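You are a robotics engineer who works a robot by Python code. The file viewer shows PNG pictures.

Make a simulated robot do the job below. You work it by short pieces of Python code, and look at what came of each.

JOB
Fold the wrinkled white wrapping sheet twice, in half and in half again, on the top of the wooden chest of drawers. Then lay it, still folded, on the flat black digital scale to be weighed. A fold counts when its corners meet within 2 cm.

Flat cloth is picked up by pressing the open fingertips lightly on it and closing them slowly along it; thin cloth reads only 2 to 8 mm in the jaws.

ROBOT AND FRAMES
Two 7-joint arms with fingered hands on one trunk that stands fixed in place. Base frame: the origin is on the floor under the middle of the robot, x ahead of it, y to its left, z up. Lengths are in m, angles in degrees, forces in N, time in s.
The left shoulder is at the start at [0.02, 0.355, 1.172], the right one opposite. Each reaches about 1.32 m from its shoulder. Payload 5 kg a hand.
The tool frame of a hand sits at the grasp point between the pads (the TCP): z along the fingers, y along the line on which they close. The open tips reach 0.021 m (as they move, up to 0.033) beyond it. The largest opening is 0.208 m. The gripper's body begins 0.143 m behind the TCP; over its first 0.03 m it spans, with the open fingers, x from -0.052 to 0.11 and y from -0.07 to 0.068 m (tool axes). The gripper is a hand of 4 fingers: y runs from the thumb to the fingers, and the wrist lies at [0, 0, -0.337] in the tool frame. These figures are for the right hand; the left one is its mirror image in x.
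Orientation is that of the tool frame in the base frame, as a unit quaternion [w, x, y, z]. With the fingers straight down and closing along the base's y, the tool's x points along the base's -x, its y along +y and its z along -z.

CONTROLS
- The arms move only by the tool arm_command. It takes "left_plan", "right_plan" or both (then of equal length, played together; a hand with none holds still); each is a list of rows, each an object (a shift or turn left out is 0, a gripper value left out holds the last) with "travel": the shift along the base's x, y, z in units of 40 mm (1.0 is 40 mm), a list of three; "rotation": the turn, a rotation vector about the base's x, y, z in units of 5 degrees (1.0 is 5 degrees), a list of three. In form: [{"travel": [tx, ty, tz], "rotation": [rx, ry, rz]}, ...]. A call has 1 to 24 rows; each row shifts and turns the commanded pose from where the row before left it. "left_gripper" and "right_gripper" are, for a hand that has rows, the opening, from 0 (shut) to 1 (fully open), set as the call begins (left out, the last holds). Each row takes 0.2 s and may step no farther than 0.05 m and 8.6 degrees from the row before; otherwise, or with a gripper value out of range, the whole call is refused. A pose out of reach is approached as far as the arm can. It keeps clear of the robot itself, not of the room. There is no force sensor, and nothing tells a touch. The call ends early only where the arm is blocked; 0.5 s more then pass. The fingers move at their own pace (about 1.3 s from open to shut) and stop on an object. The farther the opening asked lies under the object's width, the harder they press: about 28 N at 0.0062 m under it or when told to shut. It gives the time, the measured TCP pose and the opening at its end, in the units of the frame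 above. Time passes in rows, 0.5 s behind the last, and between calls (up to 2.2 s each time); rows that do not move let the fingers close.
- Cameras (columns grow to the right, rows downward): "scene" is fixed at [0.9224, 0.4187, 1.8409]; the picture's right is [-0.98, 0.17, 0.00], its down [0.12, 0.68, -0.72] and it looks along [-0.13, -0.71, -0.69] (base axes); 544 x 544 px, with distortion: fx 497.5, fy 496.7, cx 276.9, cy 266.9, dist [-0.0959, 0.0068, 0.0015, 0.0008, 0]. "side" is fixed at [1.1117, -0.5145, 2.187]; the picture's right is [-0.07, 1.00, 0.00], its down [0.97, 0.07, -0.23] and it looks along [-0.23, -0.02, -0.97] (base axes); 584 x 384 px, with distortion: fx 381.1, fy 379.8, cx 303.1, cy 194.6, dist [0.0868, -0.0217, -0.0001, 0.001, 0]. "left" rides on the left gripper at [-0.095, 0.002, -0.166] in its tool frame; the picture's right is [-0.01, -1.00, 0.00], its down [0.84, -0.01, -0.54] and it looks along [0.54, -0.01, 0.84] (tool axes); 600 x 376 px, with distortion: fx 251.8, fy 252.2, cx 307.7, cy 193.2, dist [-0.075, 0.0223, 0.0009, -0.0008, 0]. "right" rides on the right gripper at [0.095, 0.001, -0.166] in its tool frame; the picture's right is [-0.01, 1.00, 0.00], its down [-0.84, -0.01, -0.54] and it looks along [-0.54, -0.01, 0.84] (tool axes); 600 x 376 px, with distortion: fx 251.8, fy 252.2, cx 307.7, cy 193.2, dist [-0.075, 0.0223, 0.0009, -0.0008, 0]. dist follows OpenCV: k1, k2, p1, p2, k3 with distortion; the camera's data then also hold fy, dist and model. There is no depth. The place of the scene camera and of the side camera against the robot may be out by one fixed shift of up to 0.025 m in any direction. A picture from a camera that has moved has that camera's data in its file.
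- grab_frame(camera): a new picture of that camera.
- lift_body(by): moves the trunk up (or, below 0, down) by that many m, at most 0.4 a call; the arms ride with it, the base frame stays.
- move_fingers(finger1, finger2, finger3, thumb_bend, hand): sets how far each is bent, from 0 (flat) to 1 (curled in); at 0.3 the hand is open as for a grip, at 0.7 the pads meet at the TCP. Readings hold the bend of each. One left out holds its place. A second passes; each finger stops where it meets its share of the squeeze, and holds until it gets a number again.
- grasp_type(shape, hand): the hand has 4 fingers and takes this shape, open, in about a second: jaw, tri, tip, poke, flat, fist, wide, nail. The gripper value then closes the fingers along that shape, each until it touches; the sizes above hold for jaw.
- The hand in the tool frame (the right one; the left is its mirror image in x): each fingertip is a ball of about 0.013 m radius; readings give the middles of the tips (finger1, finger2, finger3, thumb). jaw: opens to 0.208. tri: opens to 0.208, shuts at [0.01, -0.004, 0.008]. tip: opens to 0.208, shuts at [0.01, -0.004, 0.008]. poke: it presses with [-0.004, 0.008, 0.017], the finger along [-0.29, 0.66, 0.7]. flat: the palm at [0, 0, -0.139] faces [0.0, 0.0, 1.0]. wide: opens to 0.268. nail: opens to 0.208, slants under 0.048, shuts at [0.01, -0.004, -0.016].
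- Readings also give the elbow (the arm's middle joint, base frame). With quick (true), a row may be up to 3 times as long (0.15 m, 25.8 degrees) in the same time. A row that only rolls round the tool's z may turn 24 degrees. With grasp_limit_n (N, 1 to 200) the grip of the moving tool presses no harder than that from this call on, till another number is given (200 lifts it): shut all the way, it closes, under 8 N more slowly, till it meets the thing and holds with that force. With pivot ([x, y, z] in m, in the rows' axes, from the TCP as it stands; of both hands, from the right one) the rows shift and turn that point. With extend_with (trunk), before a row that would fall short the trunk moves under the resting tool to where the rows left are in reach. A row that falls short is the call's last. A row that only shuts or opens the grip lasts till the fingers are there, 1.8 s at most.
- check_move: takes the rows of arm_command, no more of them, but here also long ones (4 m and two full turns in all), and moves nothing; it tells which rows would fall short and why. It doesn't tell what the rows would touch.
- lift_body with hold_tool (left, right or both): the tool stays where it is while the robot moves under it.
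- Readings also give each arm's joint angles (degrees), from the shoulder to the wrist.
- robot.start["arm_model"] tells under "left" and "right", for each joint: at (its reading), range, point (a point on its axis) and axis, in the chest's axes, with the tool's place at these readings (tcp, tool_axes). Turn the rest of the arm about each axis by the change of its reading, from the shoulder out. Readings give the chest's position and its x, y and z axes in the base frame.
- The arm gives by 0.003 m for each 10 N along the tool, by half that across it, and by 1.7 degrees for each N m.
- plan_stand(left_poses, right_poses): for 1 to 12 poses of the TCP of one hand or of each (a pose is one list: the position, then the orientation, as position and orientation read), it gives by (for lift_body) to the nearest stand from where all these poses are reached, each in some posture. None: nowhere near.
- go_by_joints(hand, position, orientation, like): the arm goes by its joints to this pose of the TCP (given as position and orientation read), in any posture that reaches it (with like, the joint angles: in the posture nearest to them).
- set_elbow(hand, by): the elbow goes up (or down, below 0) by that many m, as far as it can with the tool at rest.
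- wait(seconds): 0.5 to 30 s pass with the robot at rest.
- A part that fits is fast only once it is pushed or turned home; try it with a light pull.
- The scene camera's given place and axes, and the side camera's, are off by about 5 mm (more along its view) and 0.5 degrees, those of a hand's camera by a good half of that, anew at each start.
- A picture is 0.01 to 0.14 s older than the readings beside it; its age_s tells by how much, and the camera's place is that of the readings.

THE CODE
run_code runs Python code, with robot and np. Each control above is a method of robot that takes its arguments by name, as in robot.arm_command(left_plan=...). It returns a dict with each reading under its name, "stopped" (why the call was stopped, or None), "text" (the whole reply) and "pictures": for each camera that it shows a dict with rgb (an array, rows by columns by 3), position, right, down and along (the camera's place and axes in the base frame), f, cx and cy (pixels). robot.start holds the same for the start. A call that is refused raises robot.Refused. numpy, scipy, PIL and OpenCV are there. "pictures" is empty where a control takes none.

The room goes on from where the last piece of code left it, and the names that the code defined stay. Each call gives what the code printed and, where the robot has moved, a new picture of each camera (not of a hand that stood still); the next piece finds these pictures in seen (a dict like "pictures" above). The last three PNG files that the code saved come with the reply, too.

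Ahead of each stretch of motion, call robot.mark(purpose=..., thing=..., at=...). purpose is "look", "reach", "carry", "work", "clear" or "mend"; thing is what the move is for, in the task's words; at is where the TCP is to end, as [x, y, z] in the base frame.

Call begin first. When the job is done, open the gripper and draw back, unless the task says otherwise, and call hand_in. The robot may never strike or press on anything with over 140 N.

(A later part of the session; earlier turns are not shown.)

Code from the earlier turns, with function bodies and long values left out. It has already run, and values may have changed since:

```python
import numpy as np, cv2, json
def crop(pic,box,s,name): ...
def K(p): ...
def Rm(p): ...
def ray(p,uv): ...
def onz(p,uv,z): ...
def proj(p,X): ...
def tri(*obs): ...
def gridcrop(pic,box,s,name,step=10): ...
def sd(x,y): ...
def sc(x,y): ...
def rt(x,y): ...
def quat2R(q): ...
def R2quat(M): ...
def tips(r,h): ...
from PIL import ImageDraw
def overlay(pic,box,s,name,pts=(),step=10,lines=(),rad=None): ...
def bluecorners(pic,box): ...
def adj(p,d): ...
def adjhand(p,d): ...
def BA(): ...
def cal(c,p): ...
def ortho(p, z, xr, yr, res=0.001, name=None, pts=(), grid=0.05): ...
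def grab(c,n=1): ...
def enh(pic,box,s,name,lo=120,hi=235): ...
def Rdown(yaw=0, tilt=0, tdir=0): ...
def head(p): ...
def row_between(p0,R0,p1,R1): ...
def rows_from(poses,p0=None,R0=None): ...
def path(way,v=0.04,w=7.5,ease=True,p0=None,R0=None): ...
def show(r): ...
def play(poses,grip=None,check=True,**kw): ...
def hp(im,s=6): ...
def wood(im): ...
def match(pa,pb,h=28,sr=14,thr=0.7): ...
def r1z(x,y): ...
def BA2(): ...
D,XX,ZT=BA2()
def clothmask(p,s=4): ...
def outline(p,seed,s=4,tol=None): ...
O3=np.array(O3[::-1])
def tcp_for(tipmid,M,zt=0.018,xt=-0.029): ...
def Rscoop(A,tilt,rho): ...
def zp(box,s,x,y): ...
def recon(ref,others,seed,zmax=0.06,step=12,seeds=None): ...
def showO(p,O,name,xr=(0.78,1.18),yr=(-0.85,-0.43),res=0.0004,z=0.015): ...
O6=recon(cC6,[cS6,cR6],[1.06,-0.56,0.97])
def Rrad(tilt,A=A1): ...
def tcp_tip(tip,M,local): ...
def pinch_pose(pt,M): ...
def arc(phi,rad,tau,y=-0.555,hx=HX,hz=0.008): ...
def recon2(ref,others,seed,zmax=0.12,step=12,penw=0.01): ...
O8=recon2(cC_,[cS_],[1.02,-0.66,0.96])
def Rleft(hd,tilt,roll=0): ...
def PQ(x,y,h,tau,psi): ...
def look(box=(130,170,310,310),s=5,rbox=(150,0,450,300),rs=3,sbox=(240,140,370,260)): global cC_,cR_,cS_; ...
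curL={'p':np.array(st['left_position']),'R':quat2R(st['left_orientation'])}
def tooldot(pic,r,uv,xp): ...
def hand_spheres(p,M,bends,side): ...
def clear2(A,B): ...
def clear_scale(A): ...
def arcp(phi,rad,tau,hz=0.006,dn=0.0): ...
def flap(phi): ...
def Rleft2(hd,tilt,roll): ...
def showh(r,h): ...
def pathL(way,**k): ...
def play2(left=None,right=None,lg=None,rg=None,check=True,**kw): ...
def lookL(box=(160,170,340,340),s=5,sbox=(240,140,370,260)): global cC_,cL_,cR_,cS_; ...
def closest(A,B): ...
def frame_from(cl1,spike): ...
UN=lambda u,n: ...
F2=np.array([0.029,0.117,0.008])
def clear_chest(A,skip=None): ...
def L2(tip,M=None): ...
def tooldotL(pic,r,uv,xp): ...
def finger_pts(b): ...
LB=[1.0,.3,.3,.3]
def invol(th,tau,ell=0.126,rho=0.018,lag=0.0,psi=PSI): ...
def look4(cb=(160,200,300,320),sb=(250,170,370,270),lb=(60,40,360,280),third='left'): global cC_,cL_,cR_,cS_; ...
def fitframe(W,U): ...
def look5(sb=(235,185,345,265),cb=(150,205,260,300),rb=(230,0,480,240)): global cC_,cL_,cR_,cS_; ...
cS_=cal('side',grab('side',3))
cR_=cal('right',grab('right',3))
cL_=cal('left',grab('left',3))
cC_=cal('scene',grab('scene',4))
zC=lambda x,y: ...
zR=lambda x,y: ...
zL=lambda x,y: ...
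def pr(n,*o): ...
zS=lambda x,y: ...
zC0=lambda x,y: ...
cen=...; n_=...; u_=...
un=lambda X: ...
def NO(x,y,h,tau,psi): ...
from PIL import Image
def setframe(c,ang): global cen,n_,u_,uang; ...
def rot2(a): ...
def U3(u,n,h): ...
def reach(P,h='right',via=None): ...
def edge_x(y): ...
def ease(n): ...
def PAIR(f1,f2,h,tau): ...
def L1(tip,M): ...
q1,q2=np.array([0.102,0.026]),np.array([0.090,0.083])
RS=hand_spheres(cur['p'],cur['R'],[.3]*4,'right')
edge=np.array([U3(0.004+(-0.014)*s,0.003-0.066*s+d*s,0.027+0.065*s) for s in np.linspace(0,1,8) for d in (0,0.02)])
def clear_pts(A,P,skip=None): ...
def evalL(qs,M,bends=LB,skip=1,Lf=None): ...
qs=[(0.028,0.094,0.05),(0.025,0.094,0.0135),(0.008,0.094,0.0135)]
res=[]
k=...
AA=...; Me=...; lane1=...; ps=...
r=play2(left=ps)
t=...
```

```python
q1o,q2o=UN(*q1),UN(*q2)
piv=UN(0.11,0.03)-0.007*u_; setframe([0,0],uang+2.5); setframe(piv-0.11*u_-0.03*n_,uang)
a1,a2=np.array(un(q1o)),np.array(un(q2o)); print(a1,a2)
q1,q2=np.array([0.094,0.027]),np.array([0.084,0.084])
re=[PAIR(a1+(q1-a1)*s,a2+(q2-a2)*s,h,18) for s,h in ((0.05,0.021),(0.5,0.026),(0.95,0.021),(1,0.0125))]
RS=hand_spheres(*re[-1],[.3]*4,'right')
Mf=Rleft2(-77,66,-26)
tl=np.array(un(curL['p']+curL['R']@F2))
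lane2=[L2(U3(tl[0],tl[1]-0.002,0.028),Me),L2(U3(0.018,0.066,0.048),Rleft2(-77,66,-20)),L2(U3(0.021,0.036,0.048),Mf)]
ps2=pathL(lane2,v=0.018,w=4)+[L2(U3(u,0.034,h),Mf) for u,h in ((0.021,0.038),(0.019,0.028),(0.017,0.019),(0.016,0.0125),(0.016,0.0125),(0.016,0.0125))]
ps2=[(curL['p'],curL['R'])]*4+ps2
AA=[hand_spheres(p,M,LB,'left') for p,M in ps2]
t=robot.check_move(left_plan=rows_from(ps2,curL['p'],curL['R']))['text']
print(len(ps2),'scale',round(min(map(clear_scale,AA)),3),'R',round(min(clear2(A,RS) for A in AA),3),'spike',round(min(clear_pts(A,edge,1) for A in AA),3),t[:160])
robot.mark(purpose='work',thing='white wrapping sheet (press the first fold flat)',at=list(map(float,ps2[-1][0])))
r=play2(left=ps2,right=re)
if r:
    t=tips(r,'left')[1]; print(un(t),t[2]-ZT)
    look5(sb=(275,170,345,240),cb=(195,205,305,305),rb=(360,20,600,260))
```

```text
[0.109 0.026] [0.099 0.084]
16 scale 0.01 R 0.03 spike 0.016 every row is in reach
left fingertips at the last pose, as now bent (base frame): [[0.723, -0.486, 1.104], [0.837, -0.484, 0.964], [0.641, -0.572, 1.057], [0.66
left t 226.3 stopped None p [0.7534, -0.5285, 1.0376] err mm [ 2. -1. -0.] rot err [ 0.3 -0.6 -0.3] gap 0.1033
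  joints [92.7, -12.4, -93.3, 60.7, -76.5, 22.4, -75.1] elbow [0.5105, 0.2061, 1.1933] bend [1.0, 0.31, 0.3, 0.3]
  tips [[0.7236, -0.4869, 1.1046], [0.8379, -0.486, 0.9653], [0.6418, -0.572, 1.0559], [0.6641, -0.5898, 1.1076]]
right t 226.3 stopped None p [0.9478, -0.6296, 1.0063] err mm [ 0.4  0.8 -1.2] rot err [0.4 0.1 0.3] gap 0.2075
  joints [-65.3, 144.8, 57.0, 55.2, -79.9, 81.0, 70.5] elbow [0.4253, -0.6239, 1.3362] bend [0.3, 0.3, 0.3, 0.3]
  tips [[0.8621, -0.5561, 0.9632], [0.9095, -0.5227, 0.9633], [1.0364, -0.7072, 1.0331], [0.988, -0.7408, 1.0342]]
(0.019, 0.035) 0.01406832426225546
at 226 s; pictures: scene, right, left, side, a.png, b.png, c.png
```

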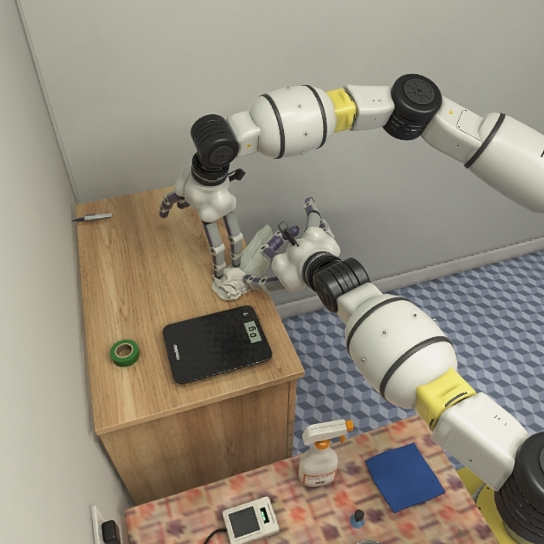

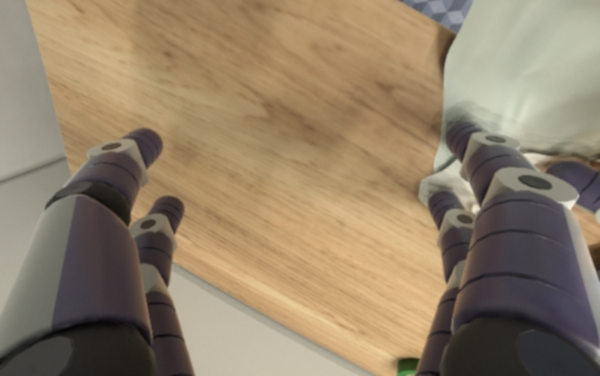

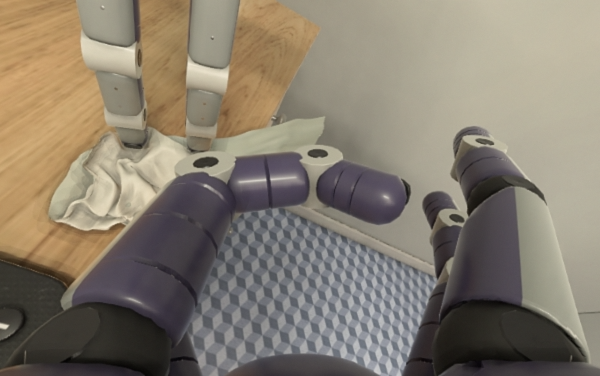

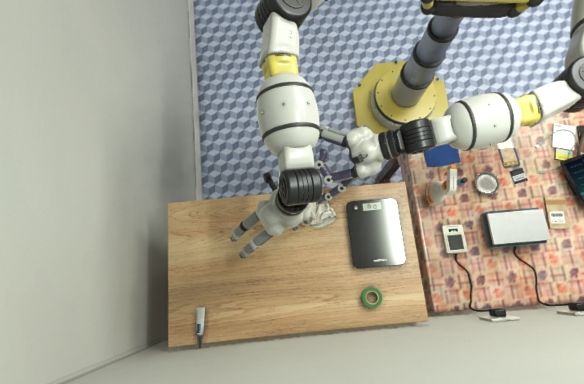

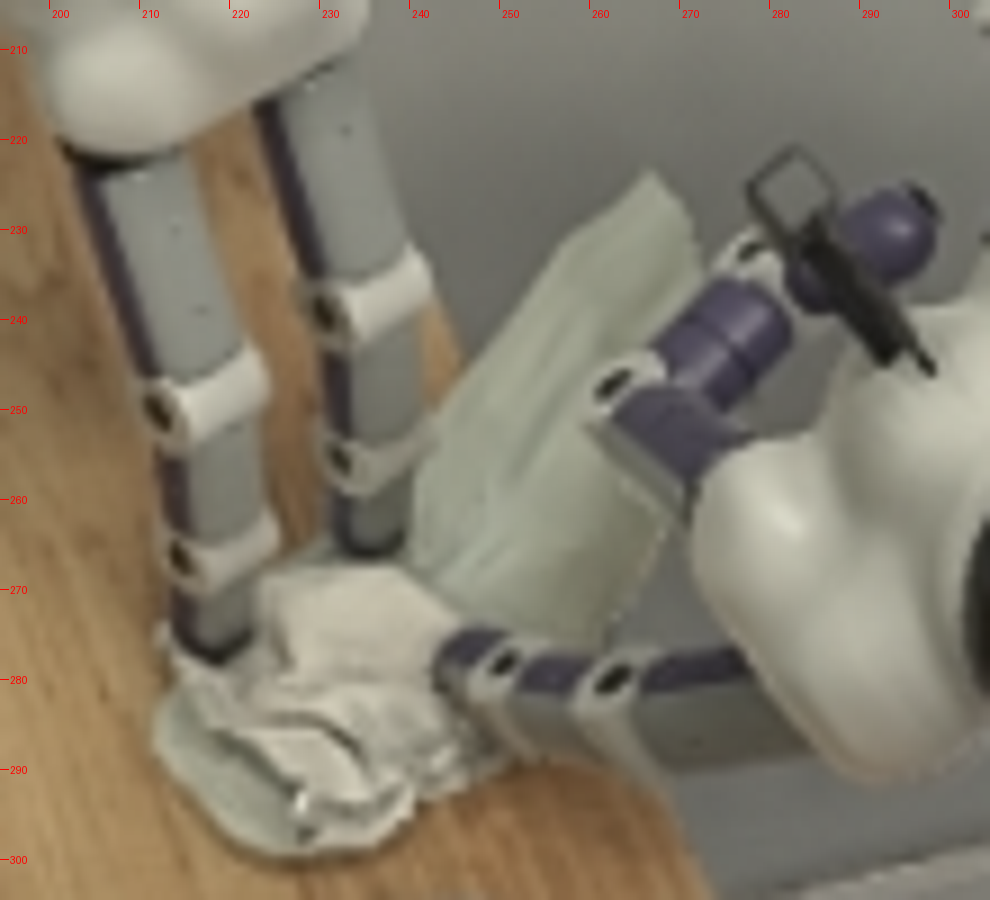

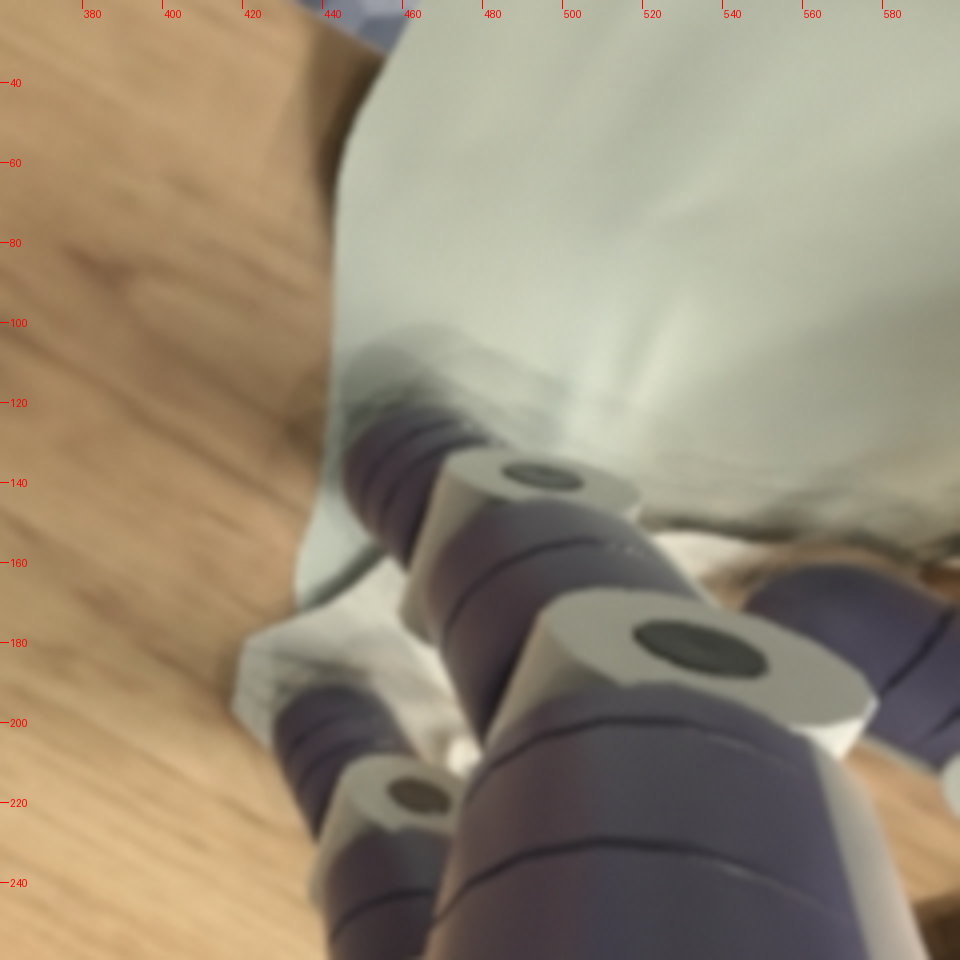

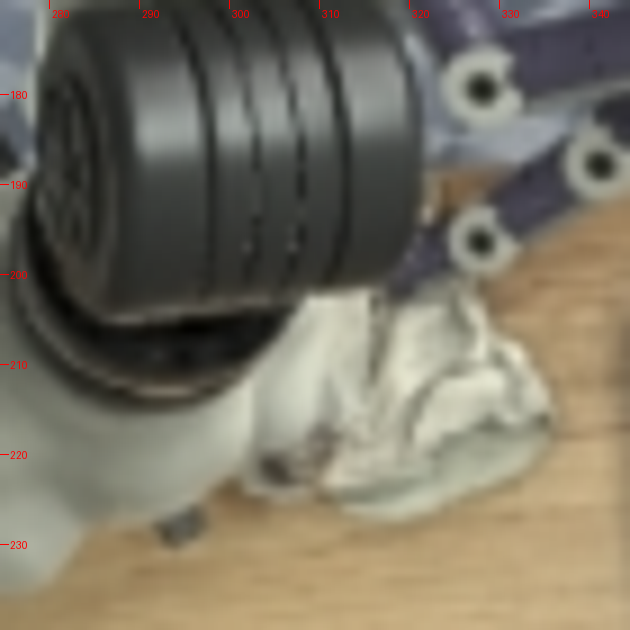

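```python
LB2=[.3,1.,.3,.3]
Mm=Rleft2(-75,77,-3)
print(uang,cen)
# left: back off, switch fingers
wait1=L1(U3(-0.045,0.014,0.095),Mm)
print('finger2 tip at wait',un(wait1[0]+Mm@F2),(wait1[0]+Mm@F2).round(3))
tl=curL['p']+curL['R']@F2
offL=pathL([L2(tl+[-0.001,0.004,0.016],Mf),L2(U3(-0.025,0.028,0.05),Rleft2(-76,70,-20)),wait1],v=0.025,w=6)
AA=[hand_spheres(p,M,LB,'left') for p,M in offL]
print(len(offL),'scale',round(min(map(clear_scale,AA)),3),'spike',[round(clear_pts(A,edge,1),3) for A in AA],'chest',round(min(clear_chest(A,1) for A in AA),3),robot.check_move(left_plan=rows_from(offL,curL['p'],curL['R']))['text'][:80])
for b in ([.3,.3,.3,.3],[.55,.55,.3,.3],[.7,.7,.3,.3],LB2):
    A=hand_spheres(*wait1,b,'left'); print(b,round(clear_scale(A),3),round(clear_pts(A,edge),3),round(clear_chest(A),3))
inL=path([L1(U3(0.0,0.016,0.062),Mm),L1(U3(0.08,0.017,0.042),Mm),L1(U3(0.085,0.017,0.0135),Mm)],p0=wait1[0],R0=Mm,v=0.02)
AA=[hand_spheres(p,M,LB2,'left') for p,M in inL]
print(len(inL),'scale',round(min(map(clear_scale,AA)),3),'spike',[round(clear_pts(A,edge,0),3) for A in AA],'chest',round(min(clear_chest(A,0) for A in AA),3),robot.check_move(left_plan=rows_from(inL,curL['p'],curL['R']))['text'][:80])
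A=AA[-1]; print([(un(q),round(q[2]-ZT,3)) for q in A[0][A[2]==0][[0,4,10,15]]]); print([(un(q),round(q[2]-ZT,3)) for q in A[0][A[2]==1][[0,4,10,15]]]); print([(un(q),round(q[2]-ZT,3)) for q in A[0][A[2]==3][[0,4,10,15]]])
# right
def SW(n,h,tau,uc=0.076,dpsi=0): return NO(*UN(uc,n),h,tau,uang+90+dpsi)
way=[PAIR(q1,q2,0.04,18),NO(*UN(0.092,0.045),0.10,22,-45),SW(-0.05,0.135,36,0.085,-30),SW(-0.135,0.10,48,0.078,-4),SW(-0.135,0.04,52)]
goR=path(way,v=0.04,w=7.5)
print(len(goR),robot.check_move(right_plan=rows_from(goR))['text'][:300])
sweep=[SW(*q) for q in [(-0.10,0.028,52),(-0.07,0.033,52),(-0.045,0.05,50),(-0.02,0.07,47),(0.016,0.08,42),(0.048,0.068,37),(0.068,0.045,32),(0.075,0.016,29)]]
print(robot.check_move(right_plan=rows_from(goR+sweep))['text'][:300])
print([round(clear2(hand_spheres(p,M,[.3]*4,'right'),A),3) for p,M in goR[-5:]+sweep])
```

```text
-65.5 [ 0.7984275  -0.48269763]
finger2 tip at wait (-0.058, 0.013) [ 0.786 -0.424  0.99 ]
7 scale 0.034 spike [np.float64(0.029), np.float64(0.042), np.float64(0.059), np.float64(0.07), np.float64(0.079), np.float64(0.087), np.float64(0.092)] chest 0.093 every row is in reach
left fingertips at the last pose, as now bent (base frame)
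[0.3, 0.3, 0.3, 0.3] 0.043 0.049 0.026
[0.55, 0.55, 0.3, 0.3] 0.079 0.036 0.048
[0.7, 0.7, 0.3, 0.3] 0.103 0.049 0.071
[0.3, 1.0, 0.3, 0.3] 0.078 0.049 0.08
10 scale 0.057 spike [np.float64(0.105), np.float64(0.097), np.float64(0.087), np.float64(0.074), np.float64(0.058), np.float64(0.043), np.float64(0.036), np.float64(0.038), np.float64(0.049), np.float64(0.056)] chest 0.024 every row is in reach
left fingertips at the last pose, as now bent (base frame)
[((0.085, 0.017), np.float64(0.013)), ((0.054, 0.02), np.float64(0.021)), ((0.002, 0.013), np.float64(0.033)), ((-0.052, -0.024), np.float64(0.047))]
[((-0.027, -0.122), np.float64(-0.018)), ((0.011, -0.097), np.float64(-0.027)), ((-0.001, -0.04), np.float64(-0.025)), ((-0.064, -0.033), np.float64(-0.01))]
[((0.049, -0.214), np.float64(0.025)), ((0.019, -0.207), np.float64(0.033)), ((-0.028, -0.183), np.float64(0.043)), ((-0.069, -0.13), np.float64(0.052))]
15 every row is in reach
right fingertips at the last pose, as now bent (base frame): [[0.719, -0.634, 0.991], [0.695, -0.582, 0.991], [0.826, -0.521, 1.175], [0.85, -0.575, 1.175]]
every row is in reach
right fingertips at the last pose, as now bent (base frame): [[0.91, -0.547, 0.967], [0.886, -0.495, 0.967], [1.072, -0.409, 1.079], [1.096, -0.463, 1.08]]
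[np.float64(0.103), np.float64(0.091), np.float64(0.075), np.float64(0.047), np.float64(0.033), np.float64(0.038), np.float64(0.044), np.float64(0.04), np.float64(0.031), np.float64(0.028), np.float64(0.026), np.float64(0.026), np.float64(0.018)]
at 226 s; pictures: scene, side
```

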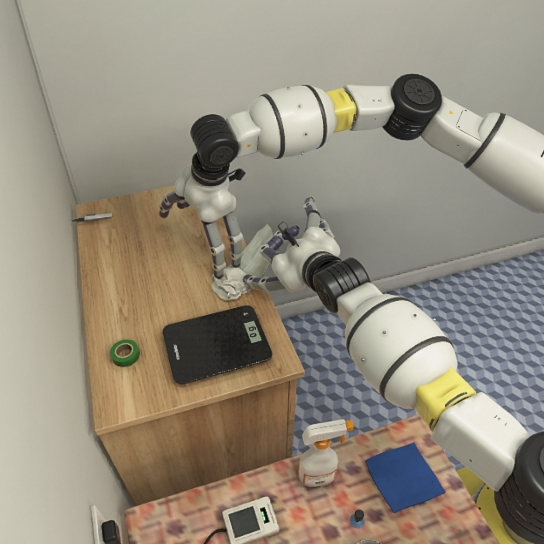

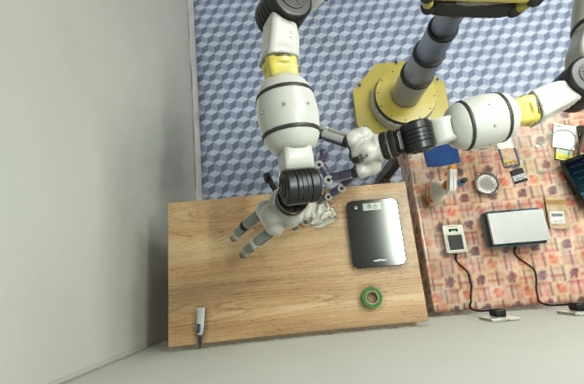

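```python
goR1=path(way[:4],v=0.04,w=7.5)
n=max(len(goR1),len(offL)); PL=offL+[offL[-1]]*(n-len(offL))
print(len(goR1),[round(clear2(hand_spheres(*a,[.3]*4,'right'),hand_spheres(*b,LB,'left')),3) for a,b in zip(goR1,PL)])
far=np.array([U3(u,0.015-s*np.cos(np.radians(a)),0.005+s*np.sin(np.radians(a))+max(0,0.05-u)*0.5) for u in (0.0,0.03,0.06,0.09,0.12,0.135) for s in (0.03,0.06,0.09,0.11,0.13) for a in (20,35,48) if s<0.105+u*0.25])
print([round(clear_pts(hand_spheres(*a,[.3]*4,'right'),far),3) for a in goR1])
robot.mark(purpose='reach',thing='white wrapping sheet (free half, for the second fold)',at=list(map(float,goR1[-1][0])))
r=play2(left=offL,right=goR1)
if r and not r['stopped']:
    r=robot.move_fingers(finger1=0.3,finger2=1.0,hand='left'); print(r['text'][:300]); LB=LB2
    print(tips(r,'left').round(3))
    look5(sb=(255,150,345,240),cb=(195,205,305,305),rb=(200,0,600,300))
    Image.fromarray(np.asarray(cL_['rgb']).astype(np.uint8)).resize((1200,752),Image.BICUBIC).save('c.png')
```

```text
13 [np.float64(0.054), np.float64(0.072), np.float64(0.096), np.float64(0.105), np.float64(0.114), np.float64(0.124), np.float64(0.13), np.float64(0.132), np.float64(0.135), np.float64(0.133), np.float64(0.129), np.float64(0.122), np.float64(0.114)]
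[np.float64(0.02), np.float64(0.04), np.float64(0.055), np.float64(0.056), np.float64(0.053), np.float64(0.047), np.float64(0.037), np.float64(0.028), np.float64(0.02), np.float64(0.017), np.float64(0.026), np.float64(0.033), np.float64(0.039)]
left t 230.2 stopped None p [0.6758, -0.4549, 1.025] err mm [ 1.  -0.8 -0.8] rot err [ 0.   0.2 -0.1] gap 0.1033
  joints [82.3, 1.4, -89.4, 88.0, -137.9, 17.5, -45.4] elbow [0.5271, 0.3286, 1.1045] bend [1.0, 0.3, 0.3, 0.3]
  tips [[0.6273, -0.4041, 1.0715], [0.7864, -0.4265, 0.9882], [0.5618, -0.4882, 1.0013], [0.5605, -0.5016, 1.0588]]
right t 230.2 stopped None p [0.7744, -0.5842, 1.1427] err mm [-1.3  0.1 -0.8] rot err [0.1 0.2 0.1] gap 0.2078
  joints [-46.8, 100.4, 64.5, 107.4, -84.0, 56.5, 8.3] elbow [0.1222, -0.8493, 1.246] bend [0.3, 0.3, 0.3, 0.3]
  tips [[0.7162, -0.6363, 1.0504], [0.6955, -0.5821, 1.0504], [0.8443, -0.5276, 1.2233], [0.8644, -0.583, 1.2243]]
time: 231.5
left_position: [0.6757, -0.4549, 1.0251]
left_orientation: [0.482, 0.46, 0.634, -0.393]
left_finger_gap: 0.1043
left_shape: fingers
left_bend: [0.86, 0.47, 0.3, 0.3]
left_fingertips: [[-0.0283, -0.0151, -0.0385], [0.0297, 0.0703, 0.0181], [0.0291, -0.1173, 0.0083], [-0.0294, -0.1262, 0.0
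[[ 0.655 -0.428  1.062]
 [ 0.744 -0.447  0.988]
 [ 0.562 -0.488  1.001]
 [ 0.559 -0.5    1.059]]
at 231 s; pictures: scene, right, left, side, a.png, b.png, c.png
```

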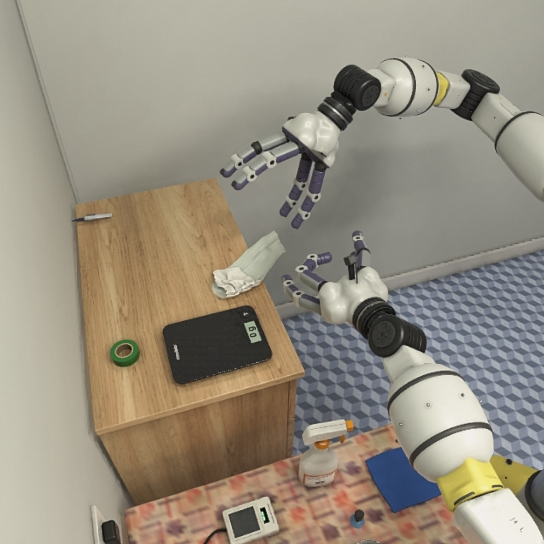

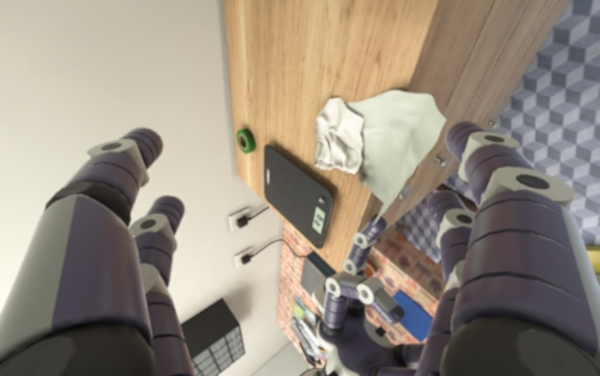

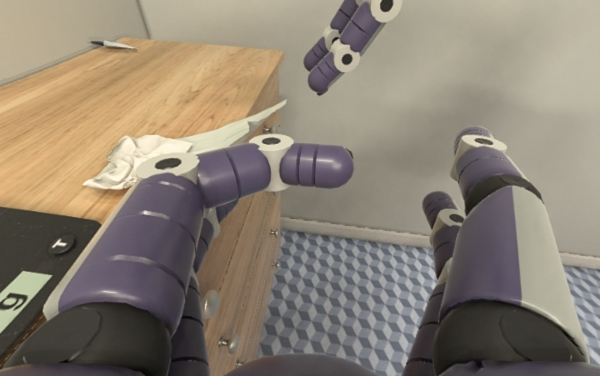

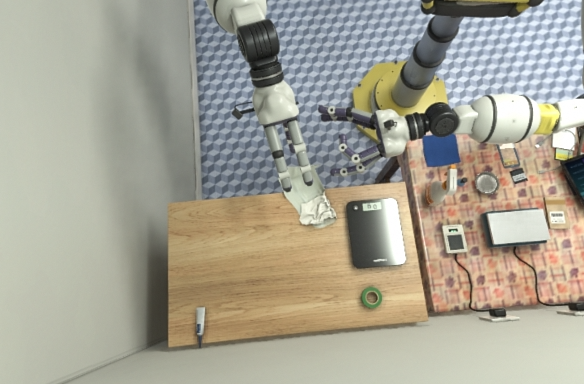

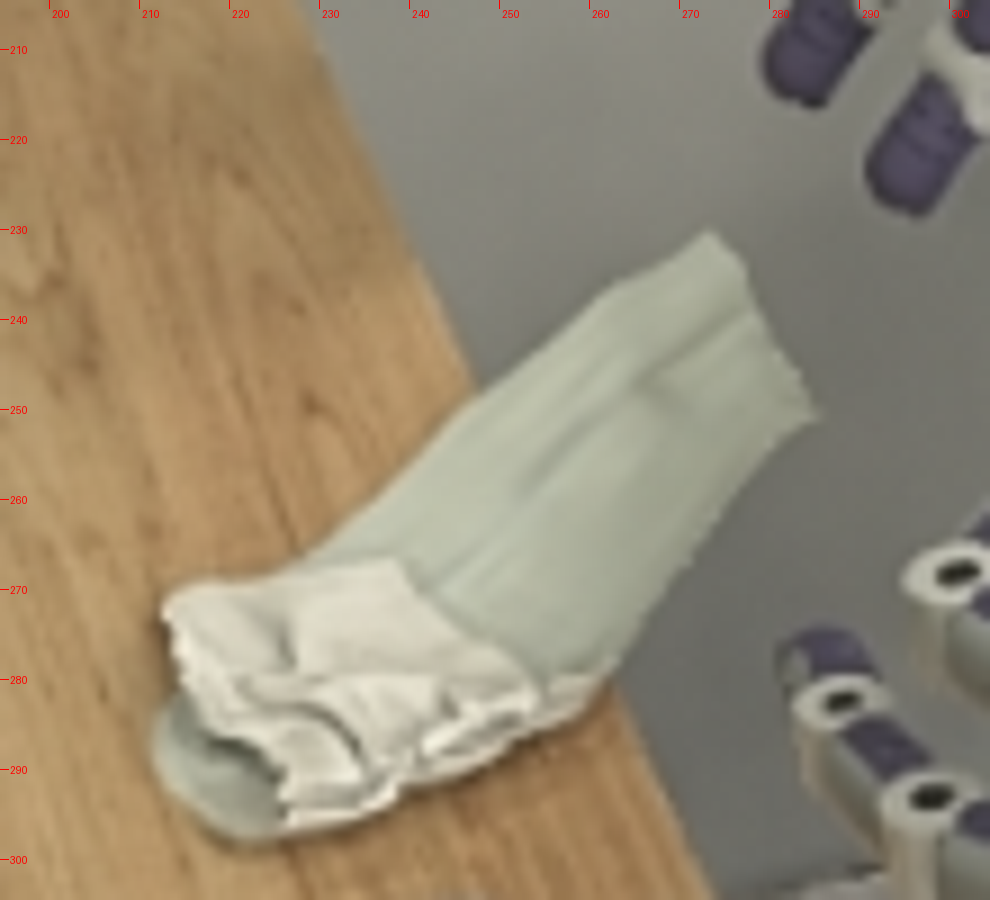

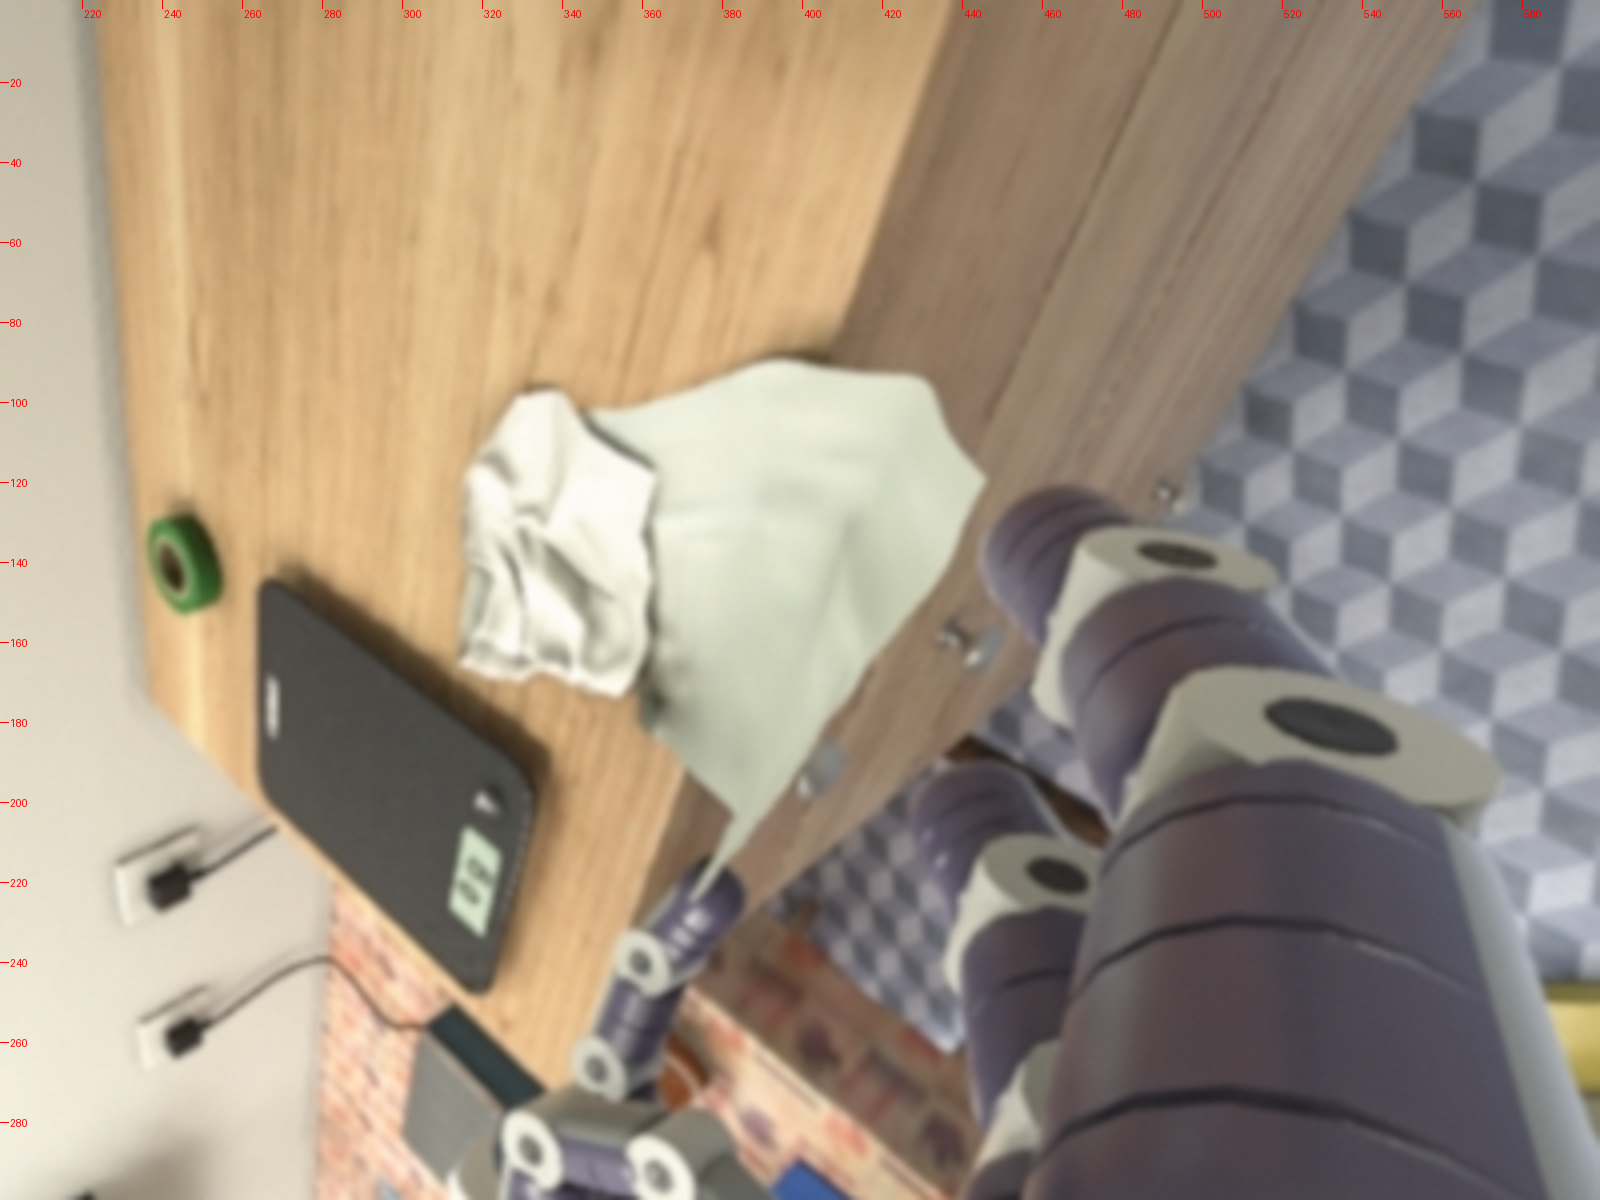

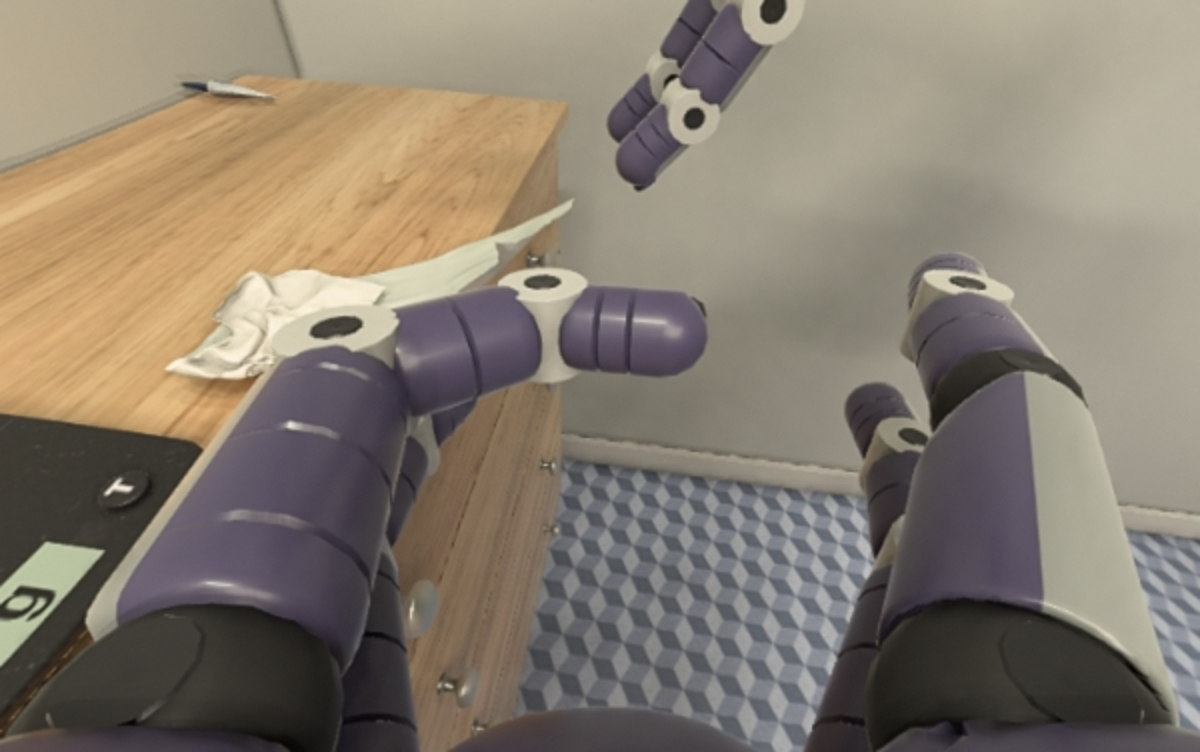

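```python
print(r['text'])
cb=(195,205); rb=(200,0); lz=lambda x,y:(x/2-.5,y/2-.5)
G={}
G['cl1']=pr('cl1',(cC_,zp(cb,9,710,230)),(cR_,zp(rb,4,987,480)),(cL_,lz(574,199)))
G['spike']=pr('spike',(cC_,zp(cb,9,818,416)),(cR_,zp(rb,4,692,902)))
G['A']=pr('A',(cC_,zp(cb,9,607,290)),(cR_,zp(rb,4,928,380)))
G['cl2']=pr('cl2',(cC_,zp(cb,9,395,560)),(cR_,zp(rb,4,657,468)),(cL_,lz(385,289)))
G['cl3']=pr('cl3',(cC_,zp(cb,9,195,580)),(cR_,zp(rb,4,556,390)))
G['K1a']=pr('K1a',(cC_,zp(cb,9,163,602)),(cR_,zp(rb,4,520,398)))
G['creaseL']=pr('creaseL',(cC_,zp(cb,9,283,826)),(cR_,zp(rb,4,460,662)),(cL_,lz(167,369)))
G['tail']=pr('tail',(cC_,zp(cb,9,615,662)),(cR_,zp(rb,4,645,728)))
G['B']=np.ravel(onz(cR_,zp(rb,4,790,359),ZT+0.008)); G['C']=np.ravel(onz(cR_,zp(rb,4,600,409),ZT+0.003))
G['elbow']=np.ravel(onz(cC_,zp(cb,9,152,735),ZT+0.004))
for k,v in G.items(): print(k,un(v),round((v[2]-ZT)*1000))
overlay(cR_,(300,80,400,190),9,'b.png',[G[k] for k in G],10)
overlay(cS_,(275,165,345,235),13,'c.png',[G[k] for k in G],10)
```

```text
time: 231.5
left_position: [0.6757, -0.4549, 1.0251]
left_orientation: [0.482, 0.46, 0.634, -0.393]
left_finger_gap: 0.1043
left_shape: fingers
left_bend: [0.86, 0.47, 0.3, 0.3]
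left_fingertips: [[-0.0283, -0.0151, -0.0385], [0.0297, 0.0703, 0.0181], [0.0291, -0.1173, 0.0083], [-0.0294, -0.1262, 0.0056]]
left_joint angles: [82.4, 1.4, -89.4, 88.0, -137.8, 17.5, -45.4]
left_elbow: [0.5271, 0.3286, 1.1045]
right_position: [0.7742, -0.5844, 1.1429]
right_orientation: [-0.333, 0.75, -0.521, 0.232]
right_finger_gap: 0.2078
right_shape: jaw
right_bend: [0.3, 0.3, 0.3, 0.3]
right_fingertips: [[0.0286, 0.1172, 0.0079], [-0.0294, 0.1176, 0.0078], [-0.0286, -0.117, 0.0092], [0.0303, -0.1174, 0.008]]
right_joint angles: [-46.7, 100.4, 64.5, 107.4, -84.1, 56.5, 8.3]
right_elbow: [0.1222, -0.8493, 1.246]
trunk travel left (down, up): [-0.55, 0.071]
chest position: [0.0004, 0.0007, 1.1745]
chest axes: [[1.0, 0.0, -0.0015], [0.0, 1.0, 0.0], [0.0015, 0.0, 1.0]]
cl1 [ 0.748 -0.625  1.002] h 50 [[0.1, 0.1], [-0.6, -0.4], [0.2, 0.0]]
spike [ 0.739 -0.494  1.04 ] h 89 [[0.3, 0.0], [-0.4, -0.5]]
A [ 0.779 -0.629  0.979] h 28 [[0.1, 0.0], [-0.1, -0.2]]
cl2 [ 0.855 -0.548  0.953] h 1 [[-0.3, 0.2], [-0.0, 0.4], [0.7, -0.4]]
cl3 [ 0.911 -0.55   0.951] h 0 [[0.7, 0.4], [-1.0, -1.0]]
K1a [ 0.922 -0.54   0.955] h 3 [[0.2, 0.1], [-0.3, -0.3]]
creaseL [ 0.897 -0.428  0.973] h 22 [[-0.0, 0.2], [-0.4, 0.1], [0.9, -0.2]]
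tail [ 0.802 -0.474  0.976] h 24 [[-0.8, -0.1], [0.9, 1.0]]
cl1 (0.108, -0.105) 50
spike (-0.015, -0.059) 89
A (0.125, -0.079) 28
cl2 (0.083, 0.024) 1
cl3 (0.108, 0.074) 0
K1a (0.103, 0.089) 3
creaseL (-0.008, 0.112) 22
tail (-0.006, 0.007) 24
B (0.124, -0.028) 8
C (0.102, 0.049) 3
elbow (0.058, 0.118) 4
at 231 s; pictures: b.png, c.png
```

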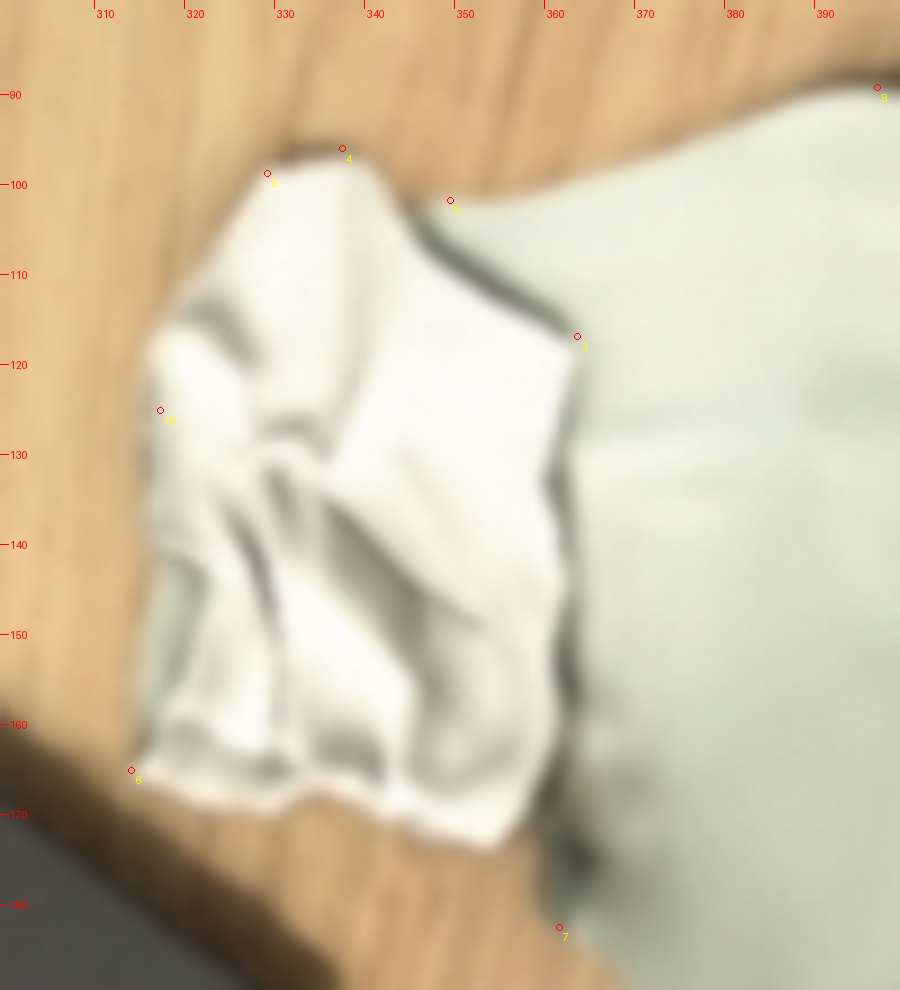

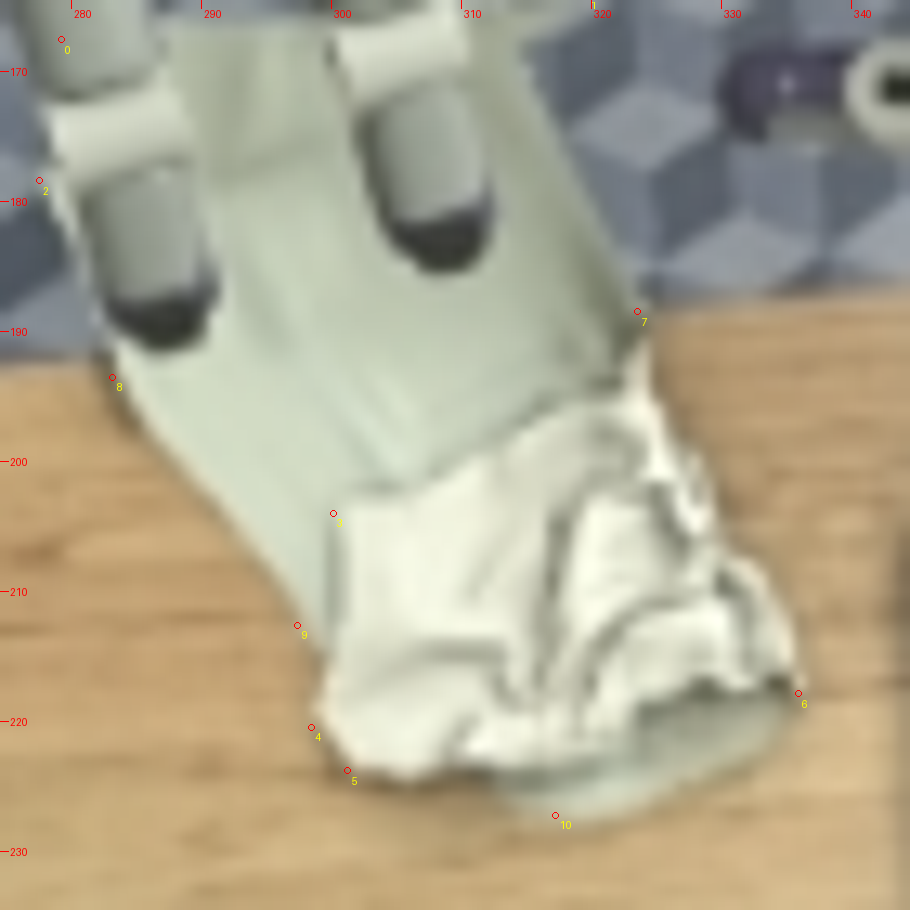

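```python
def plotO(O,name):
    P=O[:,:2].astype(np.float32); (cx,cy),(w,h),ang=cv2.minAreaRect(P*1000)
    best=None
    for k in range(4):
        a=ang+90*k; Q=(P-[cx/1000,cy/1000])@rot2(a)
        # notch must be in (-,-)
        d=np.linalg.norm(Q-[-0.14,-0.12],axis=1).min()
        if np.ptp(Q[:,0])>np.ptp(Q[:,1]) and (best is None or d>best[0]): best=(d,a,Q)
    d,a,Q=best
    im=Image.new('RGB',(1000,900),'white'); dr_=ImageDraw.Draw(im); f=lambda q:(500+q[0]*3200,450-q[1]*3200)
    for g in np.arange(-0.14,0.141,0.02):
        dr_.line([f((g,-.13)),f((g,.13))],fill=(220,220,220)); dr_.line([f((-.15,g)),f((.15,g))],fill=(220,220,220)); dr_.text(f((g,-.13)),'%.2f'%g,fill='red'); dr_.text(f((-.155,g)),'%.2f'%g,fill='red')
    for q,z in zip(Q,O[:,2]): x,y=f(q); dr_.ellipse([x-2,y-2,x+2,y+2],fill='black')
    im.save(name); W,H=np.ptp(Q,axis=0)/2
    print(name,'ang',a,'half',W,H)
    for sx,sy in ((-1,1),(1,1),(1,-1),(-1,-1)):
        c=np.array([sx*W,sy*H]); print(sx,sy,'nearest',Q[np.argmin(np.linalg.norm(Q-c,axis=1))].round(3),'diag',Q[np.argmax(Q@[sx,sy])].round(3),'normdiag',Q[np.argmax(Q@[sx/W,sy/H])].round(3))
    return Q
Q3=plotO(O3,'a.png'); Q6=plotO(O6,'b.png'); Q8=plotO(O8,'c.png')
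```

```text
a.png ang 6.814752101898193 half 0.13834325323942046 0.11980177860635793
-1 1 nearest [-0.123  0.099] diag [-0.131  0.093] normdiag [-0.131  0.093]
1 1 nearest [0.093 0.097] diag [0.084 0.112] normdiag [0.084 0.112]
1 -1 nearest [ 0.121 -0.112] diag [ 0.118 -0.119] normdiag [ 0.118 -0.119]
-1 -1 nearest [-0.008 -0.09 ] diag [-0.006 -0.095] normdiag [-0.006 -0.095]
b.png ang 130.15711975097656 half 0.16237214863460428 0.10161266869167378
-1 1 nearest [-0.138  0.051] diag [-0.162  0.035] normdiag [-0.076  0.099]
1 1 nearest [0.152 0.091] diag [0.152 0.091] normdiag [0.152 0.091]
1 -1 nearest [ 0.083 -0.053] diag [ 0.055 -0.089] normdiag [ 0.049 -0.093]
-1 -1 nearest [-0.111 -0.045] diag [-0.154 -0.002] normdiag [-0.111 -0.045]
c.png ang 133.69143676757812 half 0.15456517502573963 0.10184012998321128
-1 1 nearest [-0.138  0.053] diag [-0.152  0.042] normdiag [-0.146  0.048]
1 1 nearest [0.153 0.099] diag [0.153 0.099] normdiag [0.153 0.099]
1 -1 nearest [ 0.088 -0.053] diag [ 0.137 -0.013] normdiag [ 0.043 -0.098]
-1 -1 nearest [-0.108 -0.04 ] diag [-0.108 -0.04 ] normdiag [-0.097 -0.048]
at 231 s; pictures: a.png, b.png, c.png
```

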